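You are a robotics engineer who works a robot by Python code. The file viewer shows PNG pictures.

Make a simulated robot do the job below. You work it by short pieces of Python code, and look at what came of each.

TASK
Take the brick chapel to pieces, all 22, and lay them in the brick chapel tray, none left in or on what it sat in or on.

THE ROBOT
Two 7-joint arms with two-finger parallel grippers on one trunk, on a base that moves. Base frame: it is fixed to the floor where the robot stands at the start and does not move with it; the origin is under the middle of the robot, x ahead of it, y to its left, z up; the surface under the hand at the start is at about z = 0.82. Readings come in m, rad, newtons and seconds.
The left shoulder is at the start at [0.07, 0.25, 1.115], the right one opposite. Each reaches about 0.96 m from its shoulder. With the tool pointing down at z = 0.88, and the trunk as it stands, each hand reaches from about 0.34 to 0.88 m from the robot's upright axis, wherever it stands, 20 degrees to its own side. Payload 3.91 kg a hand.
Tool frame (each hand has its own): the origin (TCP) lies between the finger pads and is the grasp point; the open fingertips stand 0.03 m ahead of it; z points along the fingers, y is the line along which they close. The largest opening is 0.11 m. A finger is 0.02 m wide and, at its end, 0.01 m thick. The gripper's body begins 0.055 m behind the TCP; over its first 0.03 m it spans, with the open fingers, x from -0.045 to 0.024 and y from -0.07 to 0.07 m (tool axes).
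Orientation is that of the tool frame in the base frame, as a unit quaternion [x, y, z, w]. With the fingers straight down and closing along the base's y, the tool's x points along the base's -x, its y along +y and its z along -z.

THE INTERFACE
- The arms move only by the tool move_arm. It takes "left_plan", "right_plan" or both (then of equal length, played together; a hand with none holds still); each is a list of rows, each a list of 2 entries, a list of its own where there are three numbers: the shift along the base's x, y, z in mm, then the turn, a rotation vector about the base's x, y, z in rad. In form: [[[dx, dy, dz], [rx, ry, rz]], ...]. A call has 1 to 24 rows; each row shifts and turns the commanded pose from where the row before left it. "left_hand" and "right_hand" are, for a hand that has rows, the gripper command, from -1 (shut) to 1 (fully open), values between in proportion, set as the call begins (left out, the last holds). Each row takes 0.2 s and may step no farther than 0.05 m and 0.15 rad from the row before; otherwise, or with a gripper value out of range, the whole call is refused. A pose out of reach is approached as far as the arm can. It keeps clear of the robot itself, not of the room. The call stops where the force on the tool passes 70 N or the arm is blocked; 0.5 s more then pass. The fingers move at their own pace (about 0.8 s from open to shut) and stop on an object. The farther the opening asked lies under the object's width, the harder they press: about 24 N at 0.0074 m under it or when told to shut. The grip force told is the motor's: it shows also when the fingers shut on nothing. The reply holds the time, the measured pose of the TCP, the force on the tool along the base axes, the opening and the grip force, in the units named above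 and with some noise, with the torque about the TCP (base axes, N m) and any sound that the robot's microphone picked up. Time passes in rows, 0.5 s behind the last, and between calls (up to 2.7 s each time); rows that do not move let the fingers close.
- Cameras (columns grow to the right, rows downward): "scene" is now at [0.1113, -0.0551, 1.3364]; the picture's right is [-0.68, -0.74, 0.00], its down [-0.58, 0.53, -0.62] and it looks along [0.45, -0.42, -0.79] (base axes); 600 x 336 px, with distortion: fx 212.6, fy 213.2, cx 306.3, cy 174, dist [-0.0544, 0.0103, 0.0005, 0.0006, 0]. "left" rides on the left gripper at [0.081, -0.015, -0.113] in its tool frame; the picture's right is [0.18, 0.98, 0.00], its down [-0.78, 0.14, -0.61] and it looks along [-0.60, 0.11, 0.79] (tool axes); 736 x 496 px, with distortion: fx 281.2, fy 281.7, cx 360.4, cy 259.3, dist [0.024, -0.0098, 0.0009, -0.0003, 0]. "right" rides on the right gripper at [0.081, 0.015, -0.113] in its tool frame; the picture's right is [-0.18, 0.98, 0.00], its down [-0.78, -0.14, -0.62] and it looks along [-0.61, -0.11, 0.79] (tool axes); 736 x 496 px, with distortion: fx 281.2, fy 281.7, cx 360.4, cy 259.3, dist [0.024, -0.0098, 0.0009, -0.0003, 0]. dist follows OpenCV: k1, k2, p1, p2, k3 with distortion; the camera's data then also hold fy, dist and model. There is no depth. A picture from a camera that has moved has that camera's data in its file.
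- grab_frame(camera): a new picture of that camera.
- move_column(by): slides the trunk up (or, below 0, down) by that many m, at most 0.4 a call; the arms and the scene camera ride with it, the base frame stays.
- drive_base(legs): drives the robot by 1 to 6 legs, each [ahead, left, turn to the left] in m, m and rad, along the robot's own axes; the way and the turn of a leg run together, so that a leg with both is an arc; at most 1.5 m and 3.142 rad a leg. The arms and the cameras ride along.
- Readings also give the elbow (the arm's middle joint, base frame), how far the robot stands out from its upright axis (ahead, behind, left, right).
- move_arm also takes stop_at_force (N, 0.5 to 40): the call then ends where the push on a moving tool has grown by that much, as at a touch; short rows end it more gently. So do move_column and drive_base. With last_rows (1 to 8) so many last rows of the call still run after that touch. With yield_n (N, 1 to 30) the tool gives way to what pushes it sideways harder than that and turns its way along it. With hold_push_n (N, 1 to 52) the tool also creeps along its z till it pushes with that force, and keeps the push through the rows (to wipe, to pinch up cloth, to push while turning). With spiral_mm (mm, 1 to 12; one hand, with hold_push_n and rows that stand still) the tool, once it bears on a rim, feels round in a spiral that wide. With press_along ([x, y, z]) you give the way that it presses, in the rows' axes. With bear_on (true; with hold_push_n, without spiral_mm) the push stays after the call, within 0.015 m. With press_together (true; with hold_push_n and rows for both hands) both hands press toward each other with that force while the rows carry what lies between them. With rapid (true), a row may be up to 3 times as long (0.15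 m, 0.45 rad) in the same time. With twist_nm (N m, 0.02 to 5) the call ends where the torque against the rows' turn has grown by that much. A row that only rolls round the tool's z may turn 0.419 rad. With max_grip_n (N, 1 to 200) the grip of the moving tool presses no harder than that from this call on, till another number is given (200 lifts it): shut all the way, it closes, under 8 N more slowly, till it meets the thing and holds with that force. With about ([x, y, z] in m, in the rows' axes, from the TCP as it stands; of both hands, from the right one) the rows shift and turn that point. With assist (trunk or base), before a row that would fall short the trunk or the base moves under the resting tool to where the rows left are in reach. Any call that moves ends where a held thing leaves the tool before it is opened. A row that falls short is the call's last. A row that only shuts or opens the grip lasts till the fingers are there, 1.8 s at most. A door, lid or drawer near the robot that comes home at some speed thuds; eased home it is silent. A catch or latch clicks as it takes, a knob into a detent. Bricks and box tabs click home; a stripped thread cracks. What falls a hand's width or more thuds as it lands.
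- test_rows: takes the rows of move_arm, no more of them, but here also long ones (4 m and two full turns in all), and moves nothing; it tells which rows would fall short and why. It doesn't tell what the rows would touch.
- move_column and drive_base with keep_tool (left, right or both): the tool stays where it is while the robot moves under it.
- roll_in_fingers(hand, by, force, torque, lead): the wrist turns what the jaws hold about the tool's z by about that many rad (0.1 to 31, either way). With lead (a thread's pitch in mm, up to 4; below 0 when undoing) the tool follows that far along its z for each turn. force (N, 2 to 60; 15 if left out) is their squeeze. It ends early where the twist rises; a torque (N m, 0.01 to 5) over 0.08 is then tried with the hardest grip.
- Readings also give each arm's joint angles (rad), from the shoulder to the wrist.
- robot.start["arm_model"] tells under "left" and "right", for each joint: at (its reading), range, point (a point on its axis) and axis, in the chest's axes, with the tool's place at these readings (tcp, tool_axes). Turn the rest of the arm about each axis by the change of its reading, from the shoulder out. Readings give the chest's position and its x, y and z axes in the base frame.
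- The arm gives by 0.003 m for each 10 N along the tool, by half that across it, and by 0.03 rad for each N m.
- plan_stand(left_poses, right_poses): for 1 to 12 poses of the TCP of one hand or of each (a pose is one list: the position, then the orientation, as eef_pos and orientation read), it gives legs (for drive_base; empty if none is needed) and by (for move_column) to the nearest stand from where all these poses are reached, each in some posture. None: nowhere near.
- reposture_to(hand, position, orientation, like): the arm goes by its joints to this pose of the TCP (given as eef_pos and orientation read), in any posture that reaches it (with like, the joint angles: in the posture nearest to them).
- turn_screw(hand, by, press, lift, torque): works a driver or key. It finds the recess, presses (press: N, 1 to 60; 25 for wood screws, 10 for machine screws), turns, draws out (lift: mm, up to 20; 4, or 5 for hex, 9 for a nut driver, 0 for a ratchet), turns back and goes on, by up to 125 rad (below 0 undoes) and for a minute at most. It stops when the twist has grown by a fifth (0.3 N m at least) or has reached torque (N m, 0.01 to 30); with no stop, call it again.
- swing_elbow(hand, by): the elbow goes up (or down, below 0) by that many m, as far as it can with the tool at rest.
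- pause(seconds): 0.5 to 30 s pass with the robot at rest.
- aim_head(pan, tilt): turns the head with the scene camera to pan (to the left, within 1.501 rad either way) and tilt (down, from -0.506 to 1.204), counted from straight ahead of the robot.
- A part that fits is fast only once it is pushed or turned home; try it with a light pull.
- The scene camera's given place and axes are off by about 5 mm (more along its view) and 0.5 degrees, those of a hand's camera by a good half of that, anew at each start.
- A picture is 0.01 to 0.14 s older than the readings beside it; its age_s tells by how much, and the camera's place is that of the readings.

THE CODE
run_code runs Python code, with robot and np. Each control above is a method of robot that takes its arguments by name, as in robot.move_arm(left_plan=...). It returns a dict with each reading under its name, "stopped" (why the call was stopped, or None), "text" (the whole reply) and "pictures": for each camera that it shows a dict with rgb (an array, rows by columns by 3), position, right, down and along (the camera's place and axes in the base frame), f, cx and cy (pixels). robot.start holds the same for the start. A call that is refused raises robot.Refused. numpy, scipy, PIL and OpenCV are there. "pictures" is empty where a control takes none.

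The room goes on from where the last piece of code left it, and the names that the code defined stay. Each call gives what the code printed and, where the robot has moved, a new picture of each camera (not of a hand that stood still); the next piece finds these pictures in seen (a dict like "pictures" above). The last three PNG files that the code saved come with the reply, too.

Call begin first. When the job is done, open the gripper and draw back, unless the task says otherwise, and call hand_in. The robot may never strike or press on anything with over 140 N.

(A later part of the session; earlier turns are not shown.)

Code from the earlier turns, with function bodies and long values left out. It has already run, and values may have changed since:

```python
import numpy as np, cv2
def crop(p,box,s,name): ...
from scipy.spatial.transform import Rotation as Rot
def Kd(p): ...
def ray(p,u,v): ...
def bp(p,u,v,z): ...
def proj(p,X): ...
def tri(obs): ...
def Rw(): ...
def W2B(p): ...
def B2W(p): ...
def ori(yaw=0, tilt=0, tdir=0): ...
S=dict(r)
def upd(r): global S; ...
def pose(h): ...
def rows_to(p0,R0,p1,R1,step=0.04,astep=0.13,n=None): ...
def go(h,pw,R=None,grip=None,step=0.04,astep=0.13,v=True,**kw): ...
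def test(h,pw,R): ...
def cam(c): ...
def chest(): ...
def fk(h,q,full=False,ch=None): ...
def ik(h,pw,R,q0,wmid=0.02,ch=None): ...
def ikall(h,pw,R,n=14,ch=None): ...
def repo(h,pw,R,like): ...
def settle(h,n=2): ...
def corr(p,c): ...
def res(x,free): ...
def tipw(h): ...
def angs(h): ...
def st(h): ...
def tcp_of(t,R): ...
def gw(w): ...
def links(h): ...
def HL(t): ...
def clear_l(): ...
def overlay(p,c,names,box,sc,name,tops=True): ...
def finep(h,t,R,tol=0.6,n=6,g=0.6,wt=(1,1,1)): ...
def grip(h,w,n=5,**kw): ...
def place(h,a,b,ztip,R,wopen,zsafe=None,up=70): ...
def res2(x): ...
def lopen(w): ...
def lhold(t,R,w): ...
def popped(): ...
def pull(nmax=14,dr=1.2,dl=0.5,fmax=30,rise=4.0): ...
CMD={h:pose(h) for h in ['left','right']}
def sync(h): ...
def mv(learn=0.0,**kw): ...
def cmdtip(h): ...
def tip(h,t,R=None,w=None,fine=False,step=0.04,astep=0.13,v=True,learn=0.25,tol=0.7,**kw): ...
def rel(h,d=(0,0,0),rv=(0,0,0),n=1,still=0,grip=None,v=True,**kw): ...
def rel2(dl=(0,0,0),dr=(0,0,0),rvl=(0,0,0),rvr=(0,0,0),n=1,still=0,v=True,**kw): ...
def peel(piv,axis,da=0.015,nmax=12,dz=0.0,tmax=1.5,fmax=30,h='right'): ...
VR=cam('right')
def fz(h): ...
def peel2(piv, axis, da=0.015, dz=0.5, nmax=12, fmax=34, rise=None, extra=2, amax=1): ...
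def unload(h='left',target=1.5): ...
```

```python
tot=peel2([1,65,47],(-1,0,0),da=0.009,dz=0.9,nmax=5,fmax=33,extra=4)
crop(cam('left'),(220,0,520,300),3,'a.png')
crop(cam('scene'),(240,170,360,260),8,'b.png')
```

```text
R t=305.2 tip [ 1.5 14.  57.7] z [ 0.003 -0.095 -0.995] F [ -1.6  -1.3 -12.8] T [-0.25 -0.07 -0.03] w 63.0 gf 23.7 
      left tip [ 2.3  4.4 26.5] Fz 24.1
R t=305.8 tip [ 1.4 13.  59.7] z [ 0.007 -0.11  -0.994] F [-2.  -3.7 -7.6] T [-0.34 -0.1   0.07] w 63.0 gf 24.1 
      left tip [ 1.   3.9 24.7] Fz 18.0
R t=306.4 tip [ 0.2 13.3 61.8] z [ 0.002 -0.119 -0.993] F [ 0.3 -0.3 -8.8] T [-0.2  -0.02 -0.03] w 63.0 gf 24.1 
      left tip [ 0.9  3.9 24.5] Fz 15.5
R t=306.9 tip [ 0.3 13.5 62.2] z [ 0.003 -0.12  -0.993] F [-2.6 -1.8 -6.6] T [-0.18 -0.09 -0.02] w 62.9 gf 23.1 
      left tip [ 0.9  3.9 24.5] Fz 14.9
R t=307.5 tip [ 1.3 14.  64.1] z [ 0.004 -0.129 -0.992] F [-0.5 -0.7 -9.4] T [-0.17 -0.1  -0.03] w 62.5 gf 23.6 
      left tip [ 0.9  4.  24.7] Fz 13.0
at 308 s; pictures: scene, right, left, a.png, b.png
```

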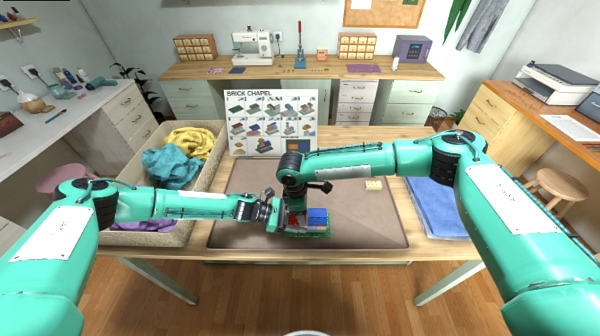

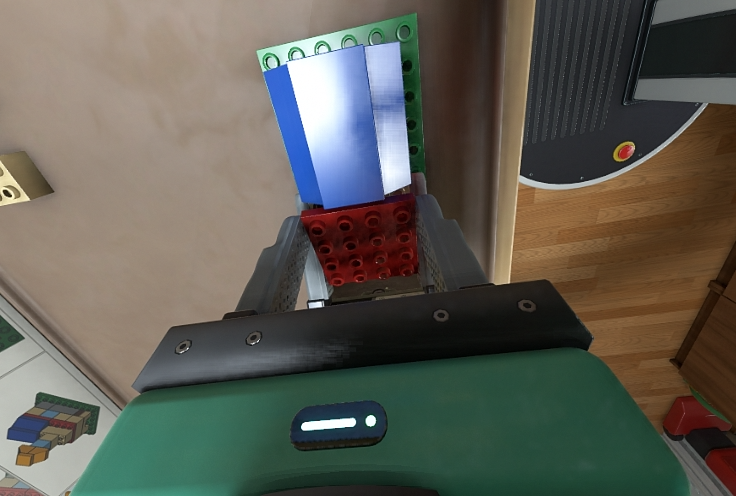

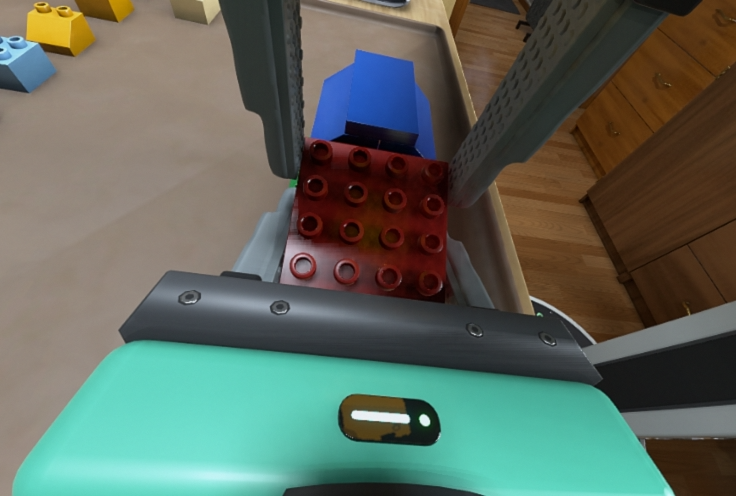

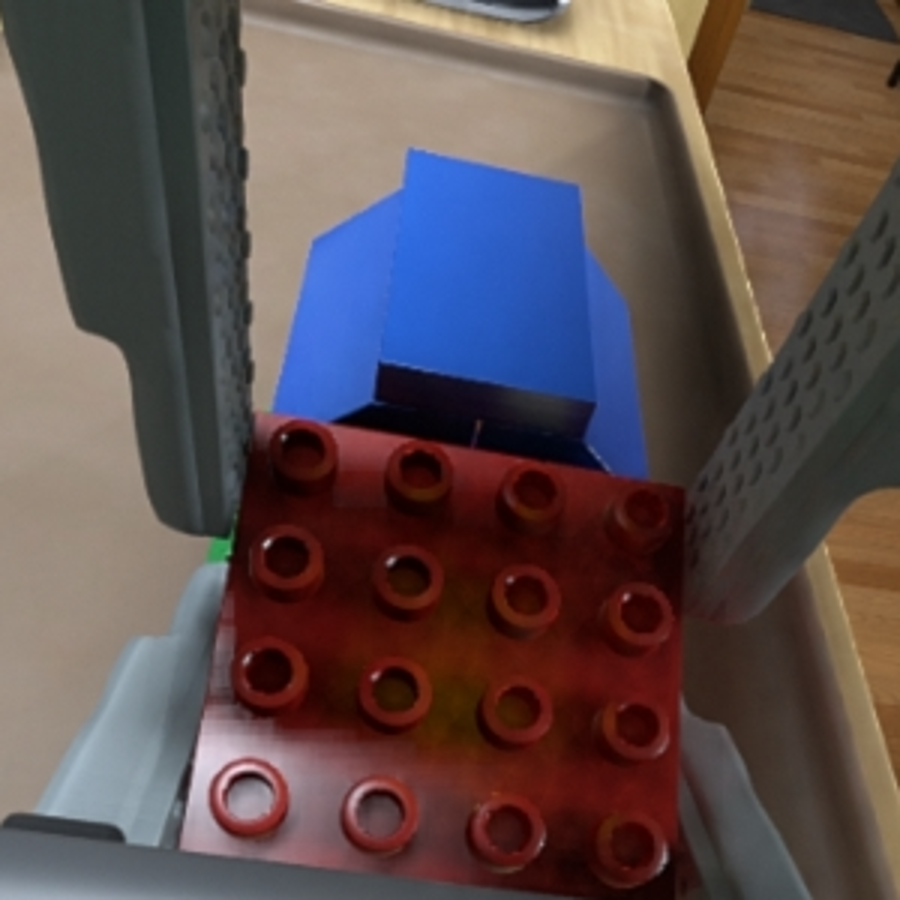

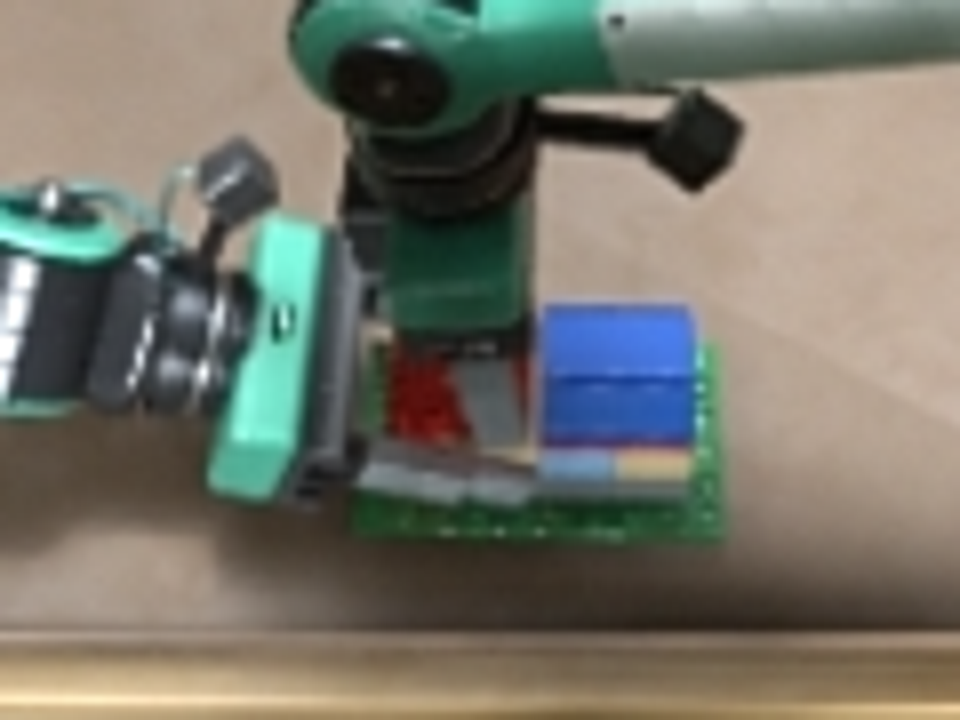

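```python
rel2((0,0,2.2),(0,0,-2.2),still=2)
grip('right',71,n=3)
crop(cam('left'),(220,0,520,300),3,'a.png')
rel('right',(0,1,-5),n=2,still=1)
grip('right',0,n=4); st('left')
crop(cam('left'),(220,0,520,300),3,'b.png')
```

```text
R t=308.3 tip [ 1.2 14.2 64.3] z [ 0.004 -0.129 -0.992] F [-1.2 -1.3 -4.3] T [-0.14 -0.06  0.  ] w 62.8 gf 23.2 
L t=308.3 tip [ 0.7  4.1 24.5] z [-0.002 -0.939 -0.345] F [ 3.4 -1.6  6.9] T [ 0.24 -0.02 -0.03] w 63.6 gf 23.4 
R t=310.1 tip [ 1.1 15.2 64.2] z [ 0.003 -0.128 -0.992] F [-0.1 -0.2 -0.2] T [ 0.01 -0.01  0.  ] w 70.8 gf 0.1 
R t=310.9 tip [ 2.5 15.4 60.3] z [ 0.003 -0.13  -0.991] F [-0.   0.1  0.5] T [0.01 0.   0.  ] w 70.8 gf 0.1 
R t=312.1 tip [ 2.  15.4 60.2] z [ 0.001 -0.129 -0.992] F [-0.9  1.1  1.3] T [-0.03 -0.11  0.  ] w 62.8 gf 23.8 
L t=312.1 tip [ 1.2  4.9 24.8] z [ 0.002 -0.939 -0.345] F [ 3.3 -1.2  7.5] T [ 0.1  -0.02  0.13] w 63.6 gf 24.3
at 312 s; pictures: scene, right, a.png, b.png
```

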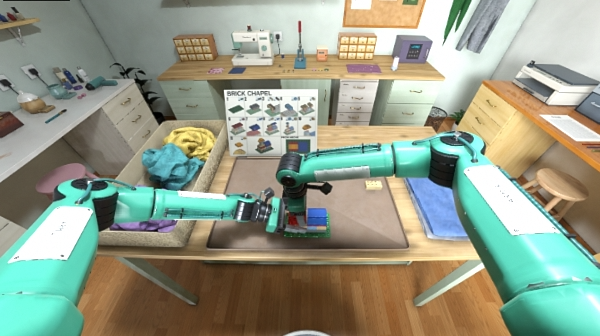

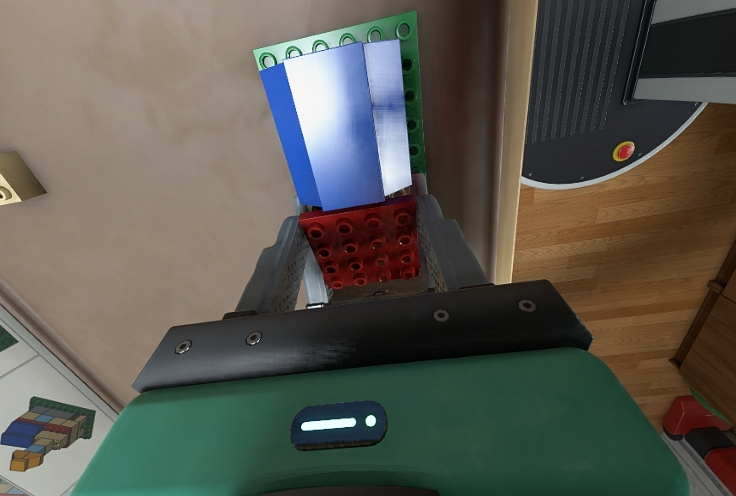

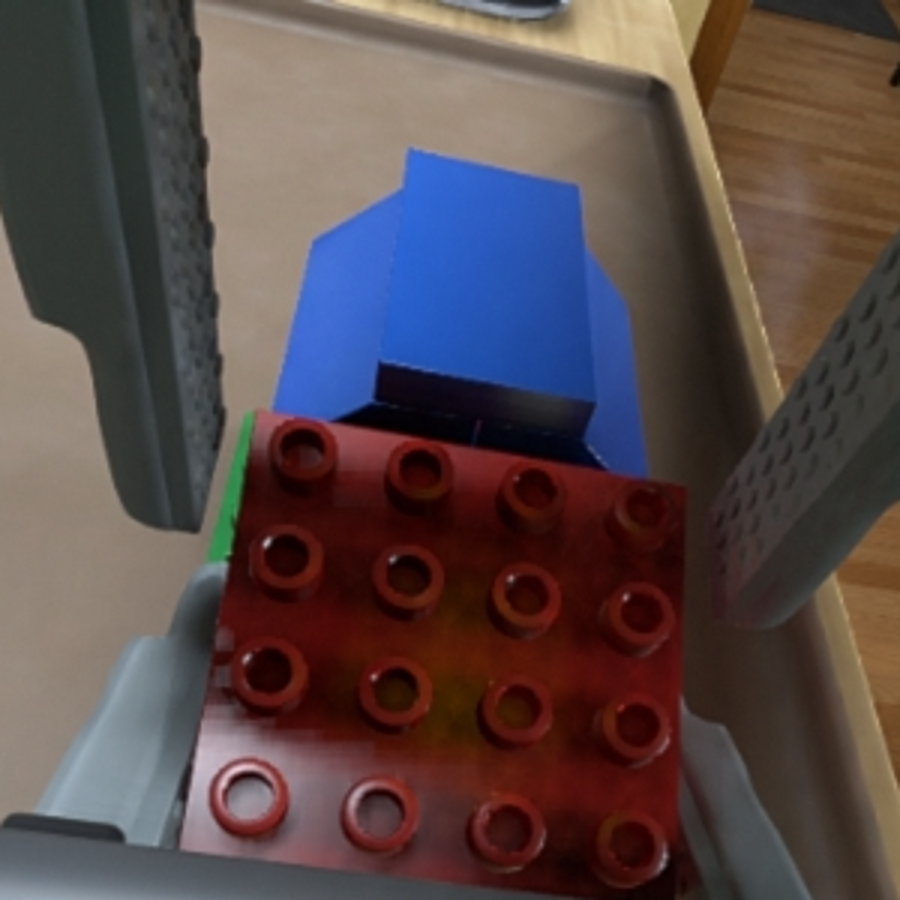

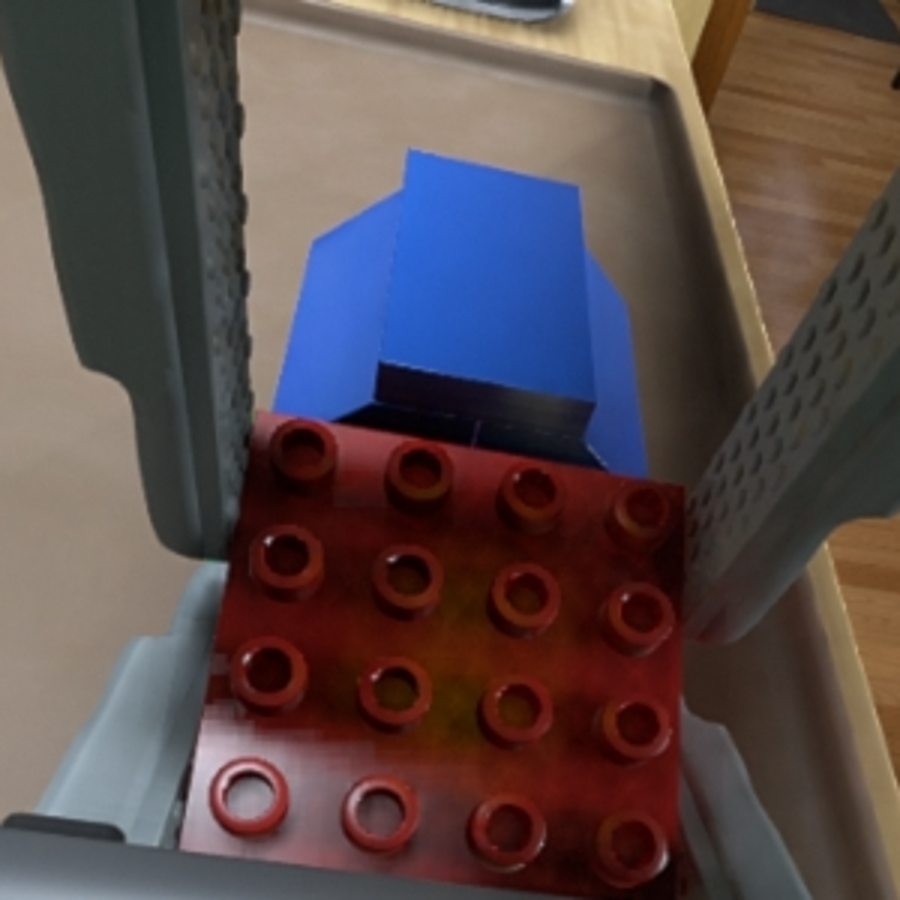

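```python
unload('left',0)
grip('left',72,n=3); st('right')
A0=cam('left')
for i in range(3): rel('right',(0,0,2),still=1)
A1=cam('left')
crop(A0,(220,0,520,300),3,'a.png');crop(A1,(220,0,520,300),3,'b.png')
```

```text
L t=313.1 tip [ 1.   4.9 24.7] z [ 0.004 -0.939 -0.345] F [ 3.9 -1.5  1.7] T [ 0.01 -0.08  0.04] w 63.6 gf 23.8 
L t=314.7 tip [ 0.8  4.8 25.1] z [ 0.004 -0.939 -0.344] F [ 0.2 -0.6  0. ] T [ 0.   -0.01 -0.01] w 72.5 gf 0.1 
R t=314.7 tip [ 1.9 15.2 60.3] z [ 0.    -0.131 -0.991] F [-0.5  0.6 -0.7] T [ 0.02 -0.01 -0.05] w 62.8 gf 23.7 
R t=315.1 tip [ 1.9 16.2 59.1] z [ 0.    -0.131 -0.991] F [-0.3 -1.2 -1.5] T [-0.06 -0.02 -0.02] w 62.8 gf 24.2 
R t=315.7 tip [ 2.6 15.9 61.9] z [ 0.    -0.131 -0.991] F [-0.3 -0.8 -2.1] T [-0.03 -0.05  0.  ] w 62.8 gf 23.6 
R t=316.2 tip [ 1.6 15.8 65. ] z [ 0.    -0.131 -0.991] F [-0.1 -0.3  0.1] T [ 0.02 -0.04  0.02] w 62.8 gf 23.5
at 316 s; pictures: scene, right, left, a.png, b.png
```

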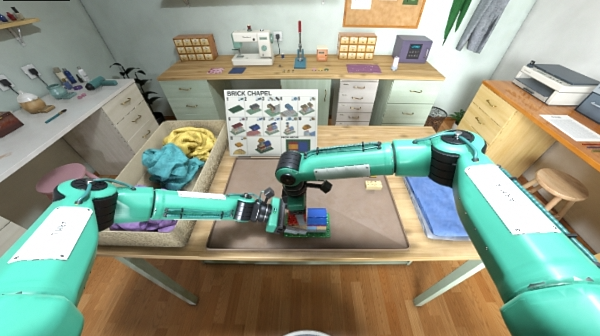

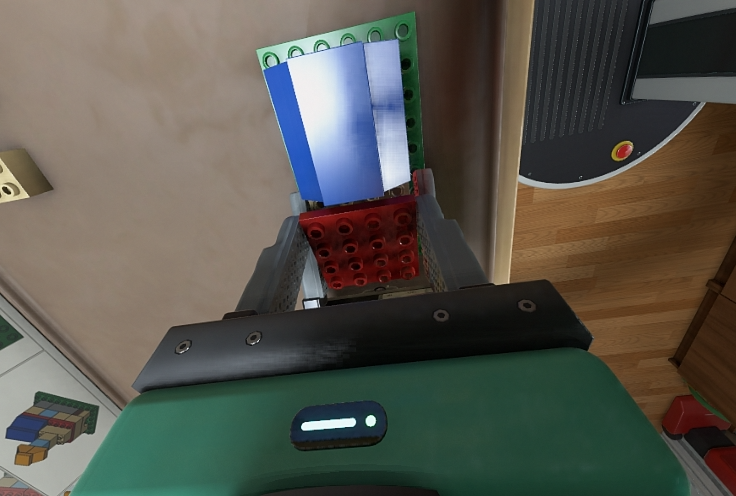

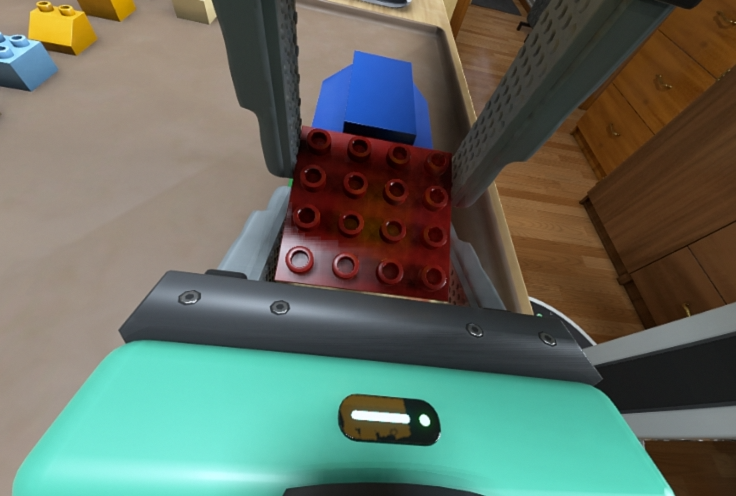

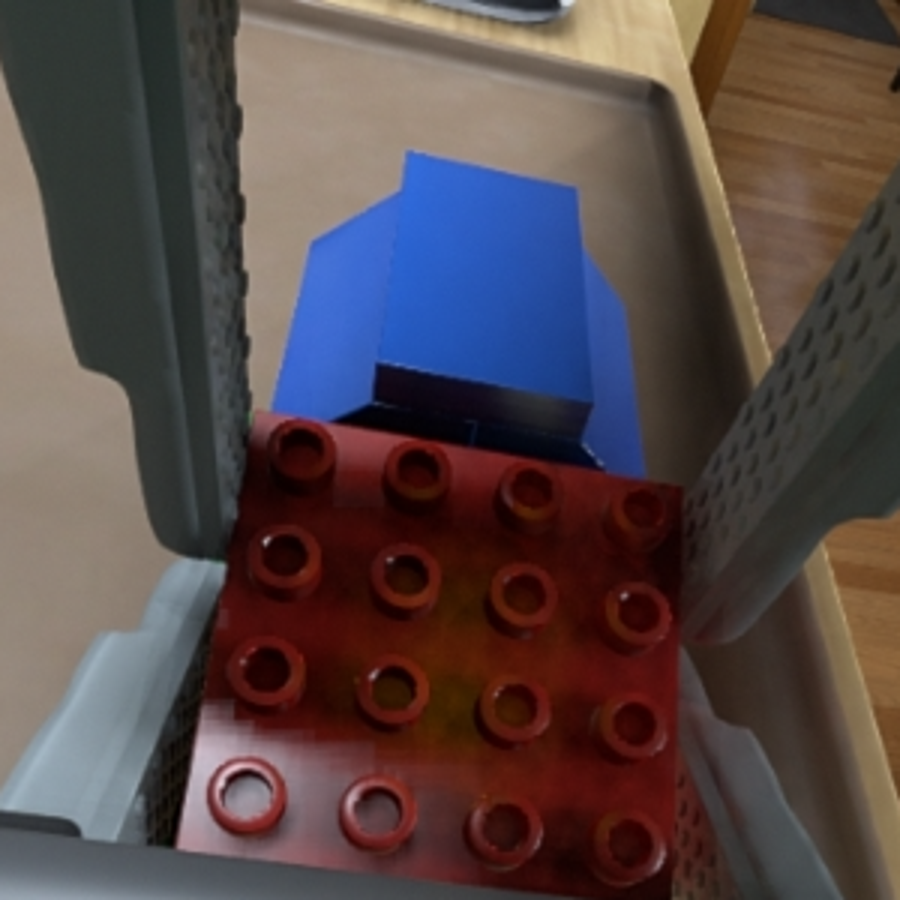

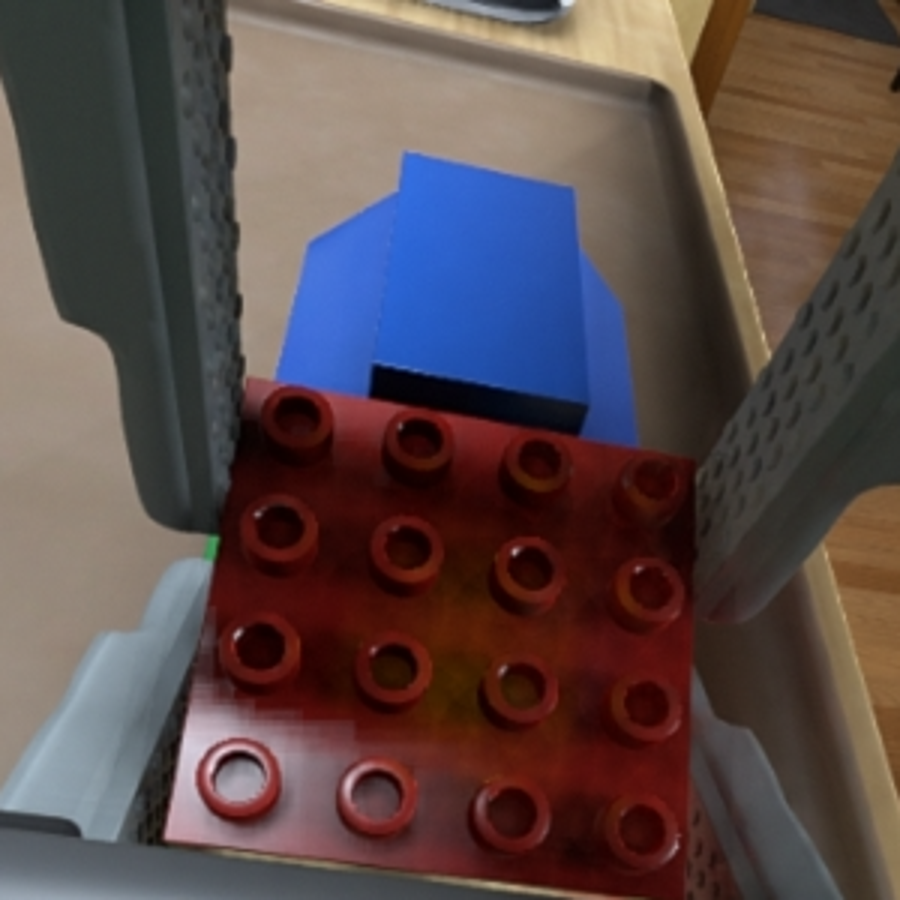

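```python
tip('right',[1,15,95],ori(90,4,-90),step=0.01)
crop(cam('left'),(160,0,600,320),3,'a.png')
place('right',100,-295,2,ori(90,10,90),78,zsafe=110)
```

```text
R t=317.4 tip [ 1.7 14.3 95. ] z [-0.003 -0.074 -0.997] F [-0.1  0.3 -0.1] T [0.01 0.01 0.01] w 62.8 gf 23.8 
R t=323.0 tip [ 100.6 -295.1   10.2] z [ 0.002  0.174 -0.985] F [-0.2 -0.9 -0.2] T [-0.01 -0.01  0.03] w 62.8 gf 23.6 
R t=324.7 tip [ 101.4 -294.8    1.6] z [ 0.001  0.176 -0.984] F [-0.2  0.5  0.9] T [ 0.02 -0.01  0.01] w 62.8 gf 23.8 ["stopped in row 6 (right hand): the force on the tool changed by as much as was asked; the commanded pose now lies on the row's line, as far along as the tool got"]
R t=325.7 tip [ 100.1 -295.4    1. ] z [-0.001  0.174 -0.985] F [-1.2 -0.7  1.3] T [-0.01 -0.02 -0.02] w 77.8 gf 0.0 
R t=327.3 tip [  98.7 -295.5   71.3] z [-0.001  0.174 -0.985] F [ 0.2  0.6 -0.5] T [0.   0.   0.01] w 77.8 gf 0.0
at 327 s; pictures: scene, right, a.png
```

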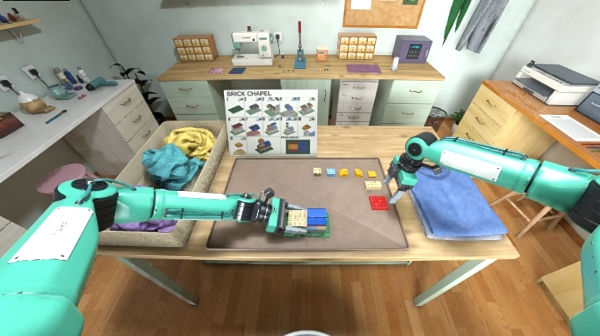

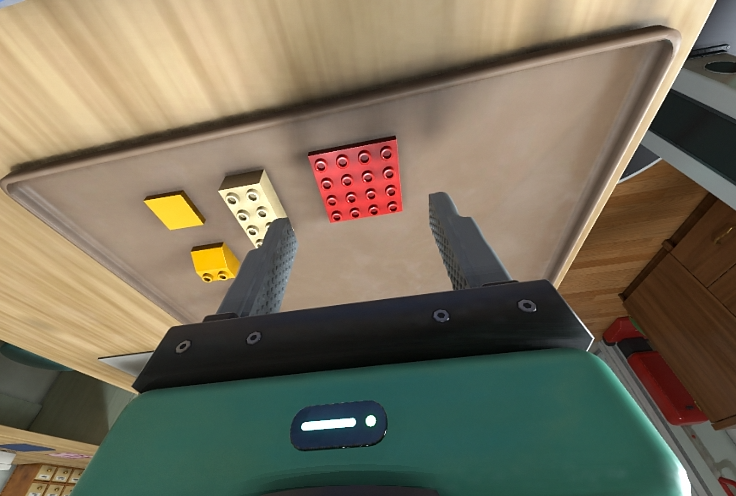

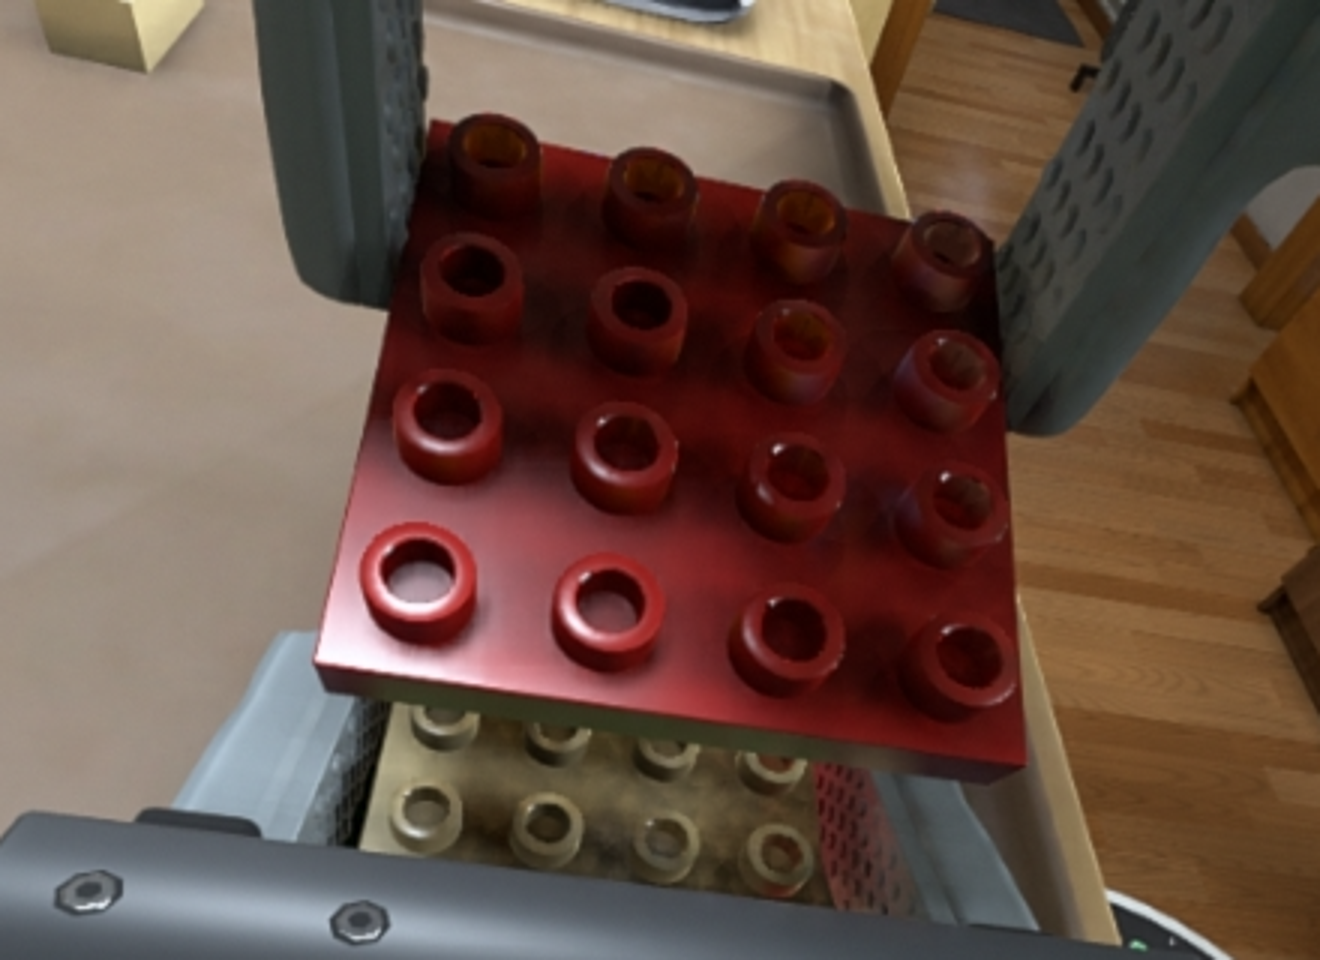

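```python
sync('left')
tip('left',[1,39,27],HL(68),step=0.01,fine=True,tol=1.0)
tip('left',[1,39,17],HL(68),step=0.0015,stop_at_force=3)
grip('left',0,n=4)
tip('right',[60,-150,110],ori(90),v=False)
tip('right',[1,15,110],ori(90),w=78)
tip('right',[1,15,65],ori(90),step=0.02,fine=True,tol=1.2)
VR=cam('right'); overlay(VR,'right',['plate','bT','t2','t1'],(220,0,520,300),4,'b.png')
crop(cam('scene'),(240,170,360,260),8,'a.png')
```

```text
L t=328.5 tip [ 1.5 38.5 27. ] z [-0.003 -0.929 -0.369] F [ 0.   0.7 -0.1] T [ 0.01  0.02 -0.01] w 72.5 gf 0.2 
L t=330.5 tip [-0.6 37.8 18.9] z [-0.002 -0.929 -0.371] F [-0.2 -0.2 -0.2] T [ 0.   -0.02 -0.01] w 72.5 gf 0.0 ["stopped in row 7 (left hand): the force on the tool changed by as much as was asked; the commanded pose now lies on the row's line, as far along as the tool got"]
L t=331.7 tip [-0.5 37.7 19.1] z [-0.003 -0.926 -0.376] F [0.1 0.6 2.8] T [-0.06  0.01 -0.14] w 63.6 gf 24.0 
R t=335.0 tip [  1.1  15.5 110.4] z [-0.004  0.001 -1.   ] F [ 0.6 -0.6 -0.2] T [ 0.01  0.01 -0.02] w 77.8 gf 0.0 
R t=338.3 tip [-0.1 14.6 65.2] z [ 0.001  0.002 -1.   ] F [0.3 0.1 0.2] T [0.01 0.04 0.01] w 77.8 gf 0.1
at 338 s; pictures: scene, right, left, b.png, a.png
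```

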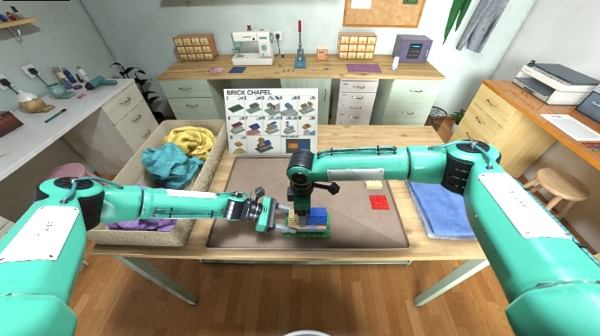

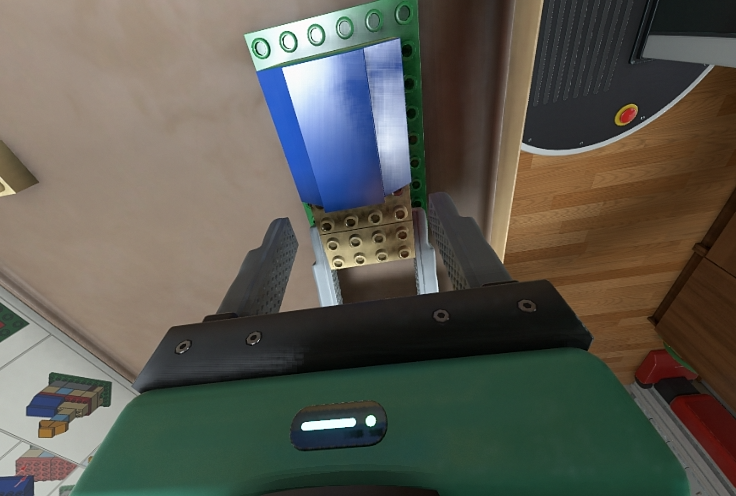

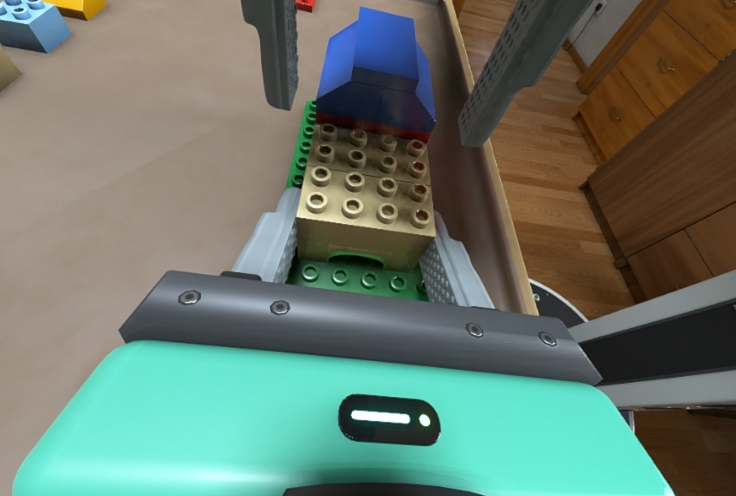

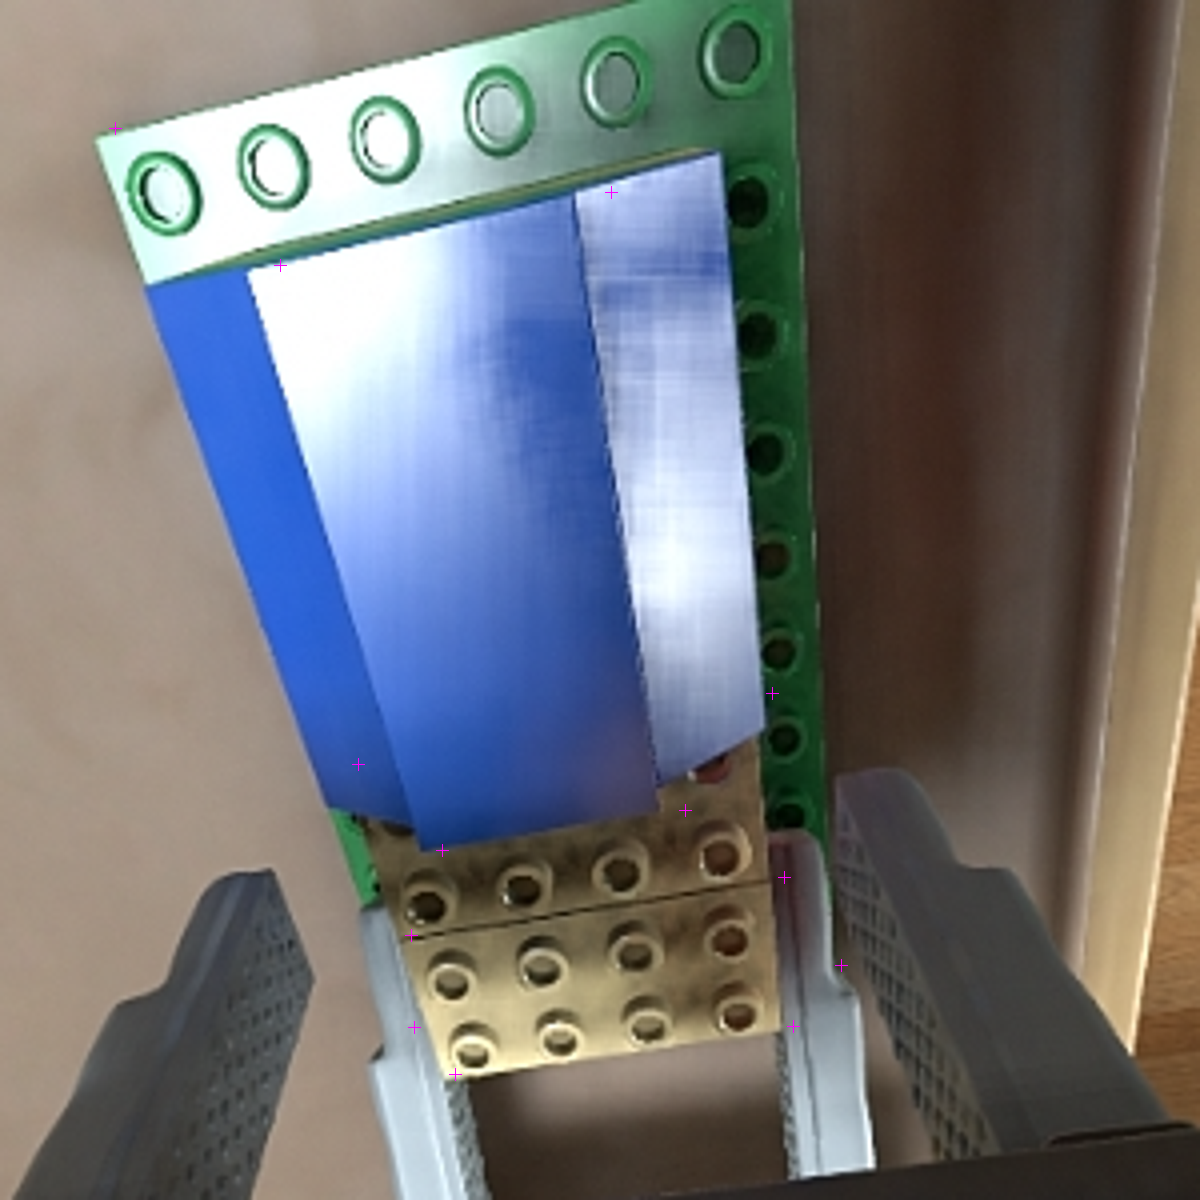

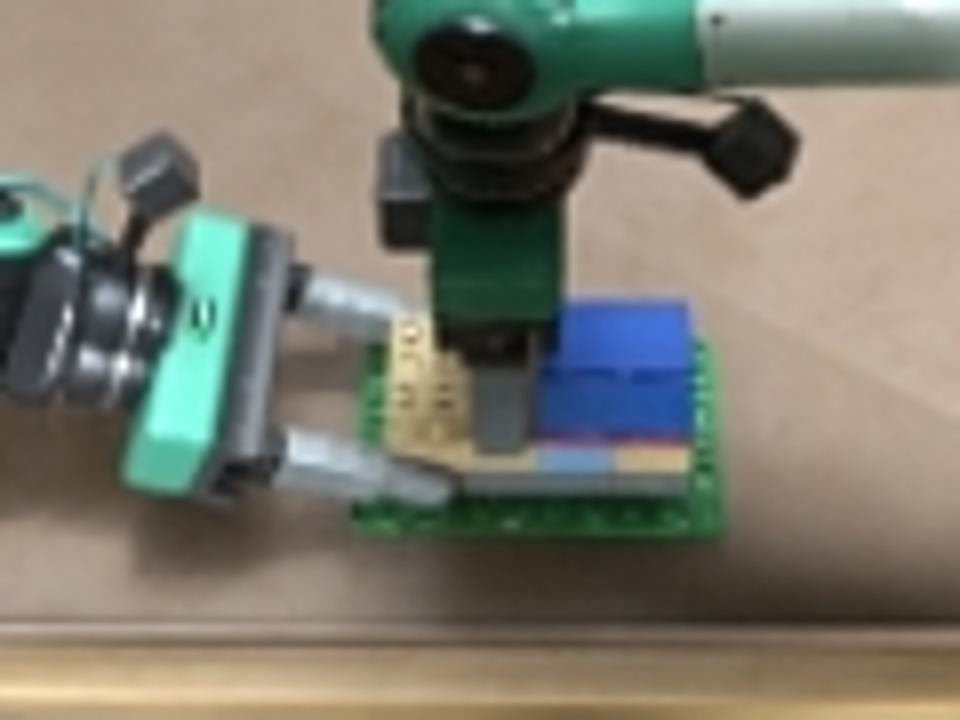

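```python
tip('right',[0.8,16,31],ori(90),step=0.01,fine=True,tol=1.0)
grip('right',0,n=4)
rel('left',(0,0,-2),still=1)
tot=peel2([33,16,25.6],(0,1,0),da=0.02,dz=0.25,nmax=11,fmax=25,extra=6)
crop(cam('left'),(220,0,520,300),3,'a.png')
```

```text
R t=339.6 tip [ 1.2 16.  31.4] z [ 0.001  0.002 -1.   ] F [-1.4 -0.4  0.1] T [ 0.01 -0.03 -0.01] w 77.8 gf 0.0 
R t=340.7 tip [ 1.1 16.3 31.4] z [ 0.002 -0.001 -1.   ] F [-3.   0.9  1.1] T [ 0.08 -0.06  0.03] w 62.7 gf 24.0 
L t=341.2 tip [-0.5 38.2 19.1] z [-0.002 -0.927 -0.374] F [ 0.7 -2.9  5.7] T [-0.01 -0.02  0.07] w 63.6 gf 24.0 
R t=341.9 tip [ 1.3 16.3 31.6] z [-0.004  0.001 -1.   ] F [-1.2  0.4  0.3] T [ 0.07 -0.45  0.04] w 62.7 gf 23.2 
      left tip [-0.4 38.1 19.2] Fz 9.3
R t=342.5 tip [ 1.5 16.3 32. ] z [-0.024  0.002 -1.   ] F [-2.7  0.8  0.2] T [ 0.05 -0.54  0.07] w 62.7 gf 23.8 ['heard: pop']
      left tip [-0.2 38.1 19.3] Fz 9.0
R t=343.2 tip [ 1.9 17.1 32.4] z [-0.048  0.    -0.999] F [-2.2  2.1 -1.9] T [ 0.02 -0.46  0.02] w 62.7 gf 24.0 ['heard: pop']
      left tip [-0.1 38.  19.2] Fz 10.1
R t=343.7 tip [ 1.7 16.7 33. ] z [-0.073  0.002 -0.997] F [ 0.4  3.3 -3.4] T [ 0.06 -0.02  0.03] w 62.7 gf 23.2 
      left tip [-0.2 38.  19.1] Fz 10.3
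R t=344.4 tip [ 2.3 16.9 33.6] z [-0.104  0.001 -0.995] F [ 0.   2.7 -3.5] T [0.04 0.07 0.01] w 62.7 gf 24.0 
      left tip [-0.2 37.9 19.1] Fz 8.8
R t=345.0 tip [ 2.2 16.9 35. ] z [-0.121  0.002 -0.993] F [-1.2  1.7 -4. ] T [-0.    0.09  0.03] w 62.7 gf 24.0 
      left tip [-0.2 37.9 19.1] Fz 9.3
R t=345.4 tip [ 3.  16.4 35.5] z [-0.145  0.    -0.989] F [-1.9  2.5 -3.7] T [0.09 0.11 0.  ] w 62.7 gf 23.7 
      left tip [-0.2 37.9 19.1] Fz 12.5
R t=346.0 tip [ 2.6 16.3 36.5] z [-0.166  0.002 -0.986] F [-1.5  2.2 -4.5] T [0.05 0.13 0.01] w 62.7 gf 24.0 
      left tip [-0.1 37.9 19.1] Fz 12.1
R t=346.9 tip [ 3.5 15.1 38.5] z [-0.179 -0.    -0.984] F [0.5 0.8 0.5] T [ 0.05 -0.07  0.01] w 62.7 gf 24.5 
      left tip [-0.1 37.9 19.1] Fz 12.0
R t=347.3 tip [ 3.4 15.  39. ] z [-0.198  0.    -0.98 ] F [0.5 0.7 0.4] T [0.09 0.   0.01] w 62.7 gf 23.8 
      left tip [-0.1 37.9 19.1] Fz 9.9
R t=347.8 tip [ 1.9 14.7 40. ] z [-0.216 -0.003 -0.976] F [-0.6  0.3 -0.1] T [ 0.02  0.01 -0.03] w 62.7 gf 23.8 
      left tip [-0.1 37.9 19.1] Fz 11.1
at 348 s; pictures: scene, right, a.png
```

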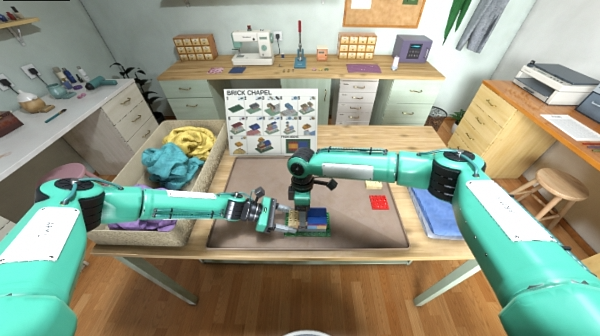

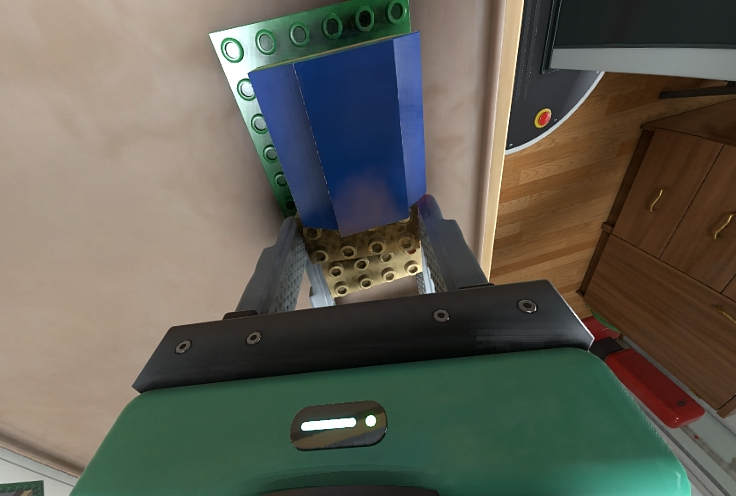

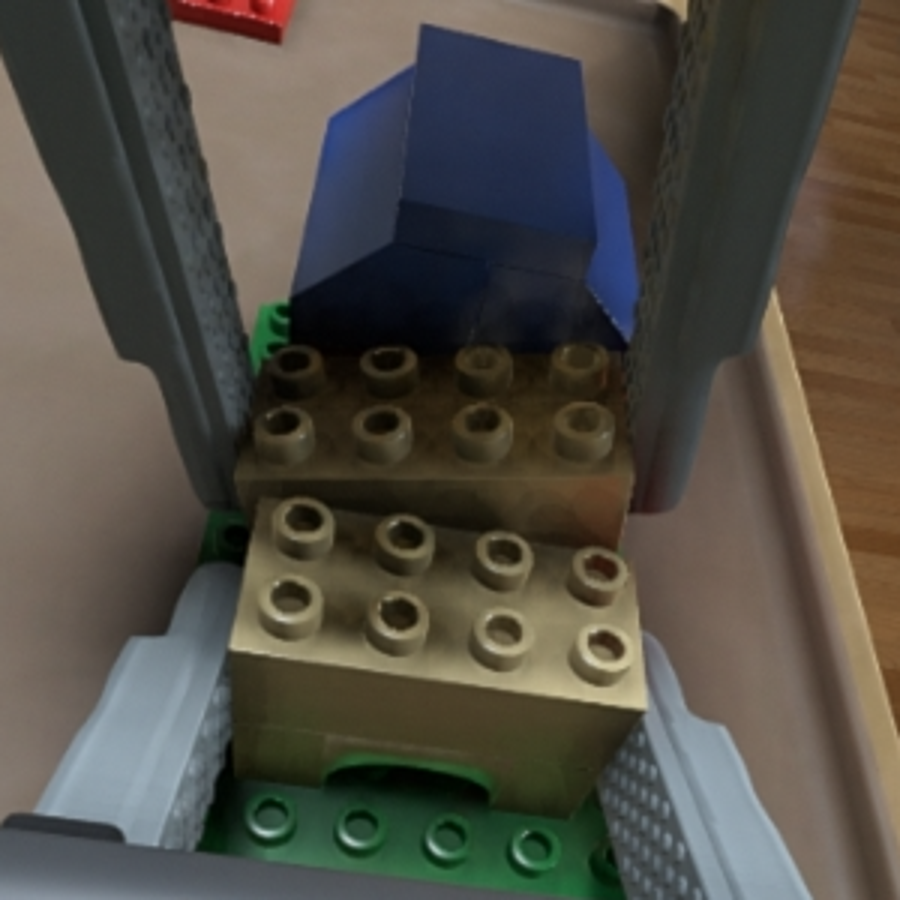

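```python
rel('right',(0,0.5,15),n=5)
unload('left',3)
t=tipw('right'); tip('right',[1,17,100],ori(90),step=0.012,astep=0.05)
place('right',0,-295,5.5,ori(90),78,zsafe=110)
```

```text
R t=349.1 tip [ 3.4 15.6 54.5] z [-0.216 -0.003 -0.976] F [-0.6  0.4  0.3] T [ 0.03 -0.03 -0.02] w 62.7 gf 24.1 
L t=349.6 tip [-0.2 37.9 19.2] z [-0.    -0.93  -0.368] F [ 2.8 -1.9  3.4] T [-0.1   0.1   0.07] w 63.6 gf 24.2 
R t=351.1 tip [ 1.  15.2 99.7] z [ 0.001 -0.006 -1.   ] F [-0.1 -0.4  0.2] T [-0.01 -0.   -0.01] w 62.7 gf 23.3 
R t=356.4 tip [   0.2 -295.3   10.8] z [ 0.002 -0.001 -1.   ] F [ 0.3 -0.1 -0.3] T [ 0.01 -0.01 -0.02] w 62.7 gf 23.5 
R t=358.0 tip [   0.4 -294.2    7.3] z [ 0.002 -0.001 -1.   ] F [0.2 0.7 0.3] T [ 0.   -0.02 -0.01] w 62.7 gf 23.7 ["stopped in row 6 (right hand): the force on the tool changed by as much as was asked; the commanded pose now lies on the row's line, as far along as the tool got"]
R t=358.7 tip [   0.4 -294.4    7.4] z [-0.002  0.001 -1.   ] F [ 0.6 -0.3 -0.7] T [0.01 0.   0.02] w 77.6 gf 0.0 
R t=360.6 tip [  -0.5 -295.5   70.2] z [-0.002  0.001 -1.   ] F [0.2 0.3 0.2] T [ 0.   -0.02  0.01] w 77.6 gf 0.1
at 361 s; pictures: scene, right
```

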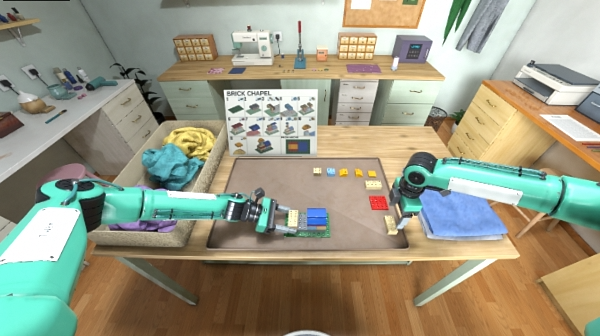

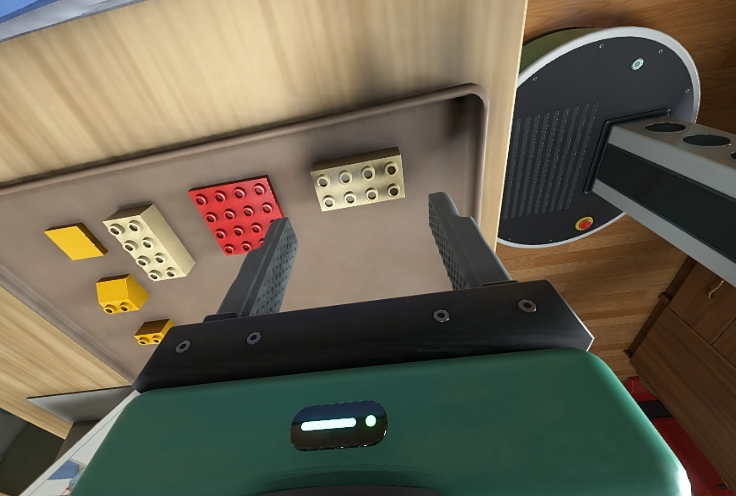

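```python
R7=ori(90,8,90)
tip('right',[1,-150,110],ori(90),v=False)
tip('right',[0.5,38,110],R7,w=78)
tip('right',[0.5,41,55],R7,step=0.02,fine=True,tol=1.2)
tip('right',[0.5,41,43],R7,step=0.005,fine=True,tol=1.0)
tip('right',[0.5,41,36],R7,step=0.002,stop_at_force=3)
grip('right',0,n=4)
rel('left',(0,0,-2),still=1)
crop(cam('left'),(220,0,520,300),3,'a.png')
tot=peel2([0,65,25.6],(-1,0,0),da=0.02,dz=0.7,nmax=8,fmax=30,extra=4)
crop(cam('left'),(220,0,520,300),3,'b.png')
crop(cam('scene'),(240,170,360,260),8,'c.png')
```

```text
R t=363.4 tip [  0.8  38.8 108.6] z [ 0.004  0.13  -0.992] F [ 0.2 -0.3  0. ] T [-0.01  0.02  0.  ] w 77.6 gf 0.1 
R t=368.8 tip [ 0.8 40.3 55.8] z [ 0.001  0.135 -0.991] F [-0.   0.9  0.4] T [ 0.    0.   -0.02] w 77.6 gf 0.1 
R t=369.6 tip [-0.3 40.9 42.9] z [ 0.001  0.135 -0.991] F [-0.8 -0.4  0.3] T [ 0.01  0.01 -0.02] w 77.6 gf 0.1 
R t=370.7 tip [ 0.9 40.3 36.7] z [ 0.001  0.135 -0.991] F [ 0.2  0.  -0.1] T [ 0.03 -0.01 -0.01] w 77.6 gf 0.0 
R t=371.9 tip [ 0.9 40.2 36.8] z [ 0.004  0.145 -0.989] F [-0.3  1.1 -0.1] T [ 0.07 -0.03  0.03] w 62.7 gf 24.2 
L t=372.4 tip [-1.  38.5 19.8] z [-0.    -0.928 -0.372] F [-0.4 -0.8  4.9] T [0.11 0.11 0.06] w 63.6 gf 23.6 
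R t=372.9 tip [ 0.9 40.4 37. ] z [ 0.004  0.13  -0.992] F [-0.1 -0.8 -1.6] T [ 0.22 -0.03  0.03] w 62.7 gf 24.5 
      left tip [-1.  38.6 20. ] Fz 5.7
R t=373.4 tip [-0.3 40.7 36.8] z [-0.     0.105 -0.994] F [ 0.6 -3.1 -4.5] T [0.1  0.01 0.01] w 62.7 gf 24.3 
      left tip [-1.1 38.7 20.2] Fz 7.5
R t=374.0 tip [ 0.1 40.5 37.1] z [-0.002  0.084 -0.996] F [ 1.6 -2.7 -7.6] T [ 0.13 -0.   -0.15] w 62.7 gf 24.1 
      left tip [-0.9 38.9 20.3] Fz 9.1
R t=374.6 tip [ 0.7 41.2 37.4] z [-0.004  0.069 -0.998] F [ 1.8 -3.4 -9. ] T [ 0.1   0.02 -0.03] w 62.7 gf 24.1 
      left tip [-0.7 39.1 20.3] Fz 11.7
R t=375.1 tip [ 0.1 39.7 36.3] z [-0.002  0.042 -0.999] F [  3.3  -2.4 -10.3] T [ 0.11  0.15 -0.06] w 62.7 gf 24.1 
      left tip [-0.7 38.9 20.5] Fz 13.2
R t=375.8 tip [ 2.9 41.4 38.8] z [-0.002  0.02  -1.   ] F [  2.1  -4.3 -12.2] T [0.08 0.17 0.01] w 62.7 gf 23.3 
      left tip [ 1.1 39.2 21.2] Fz 15.8
R t=376.2 tip [ 2.  41.7 38.5] z [ 0.002 -0.001 -1.   ] F [  1.9  -4.1 -13.6] T [-0.02  0.16  0.04] w 62.7 gf 23.7 
      left tip [ 1.1 39.3 21.3] Fz 15.8
R t=376.8 tip [ 2.3 41.7 39.5] z [ 0.001 -0.018 -1.   ] F [  4.   -3.1 -17.6] T [ 0.06  0.08 -0.16] w 62.7 gf 24.1 
      left tip [ 1.1 39.4 21.4] Fz 19.0
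at 377 s; pictures: scene, right, a.png, b.png, c.png
```

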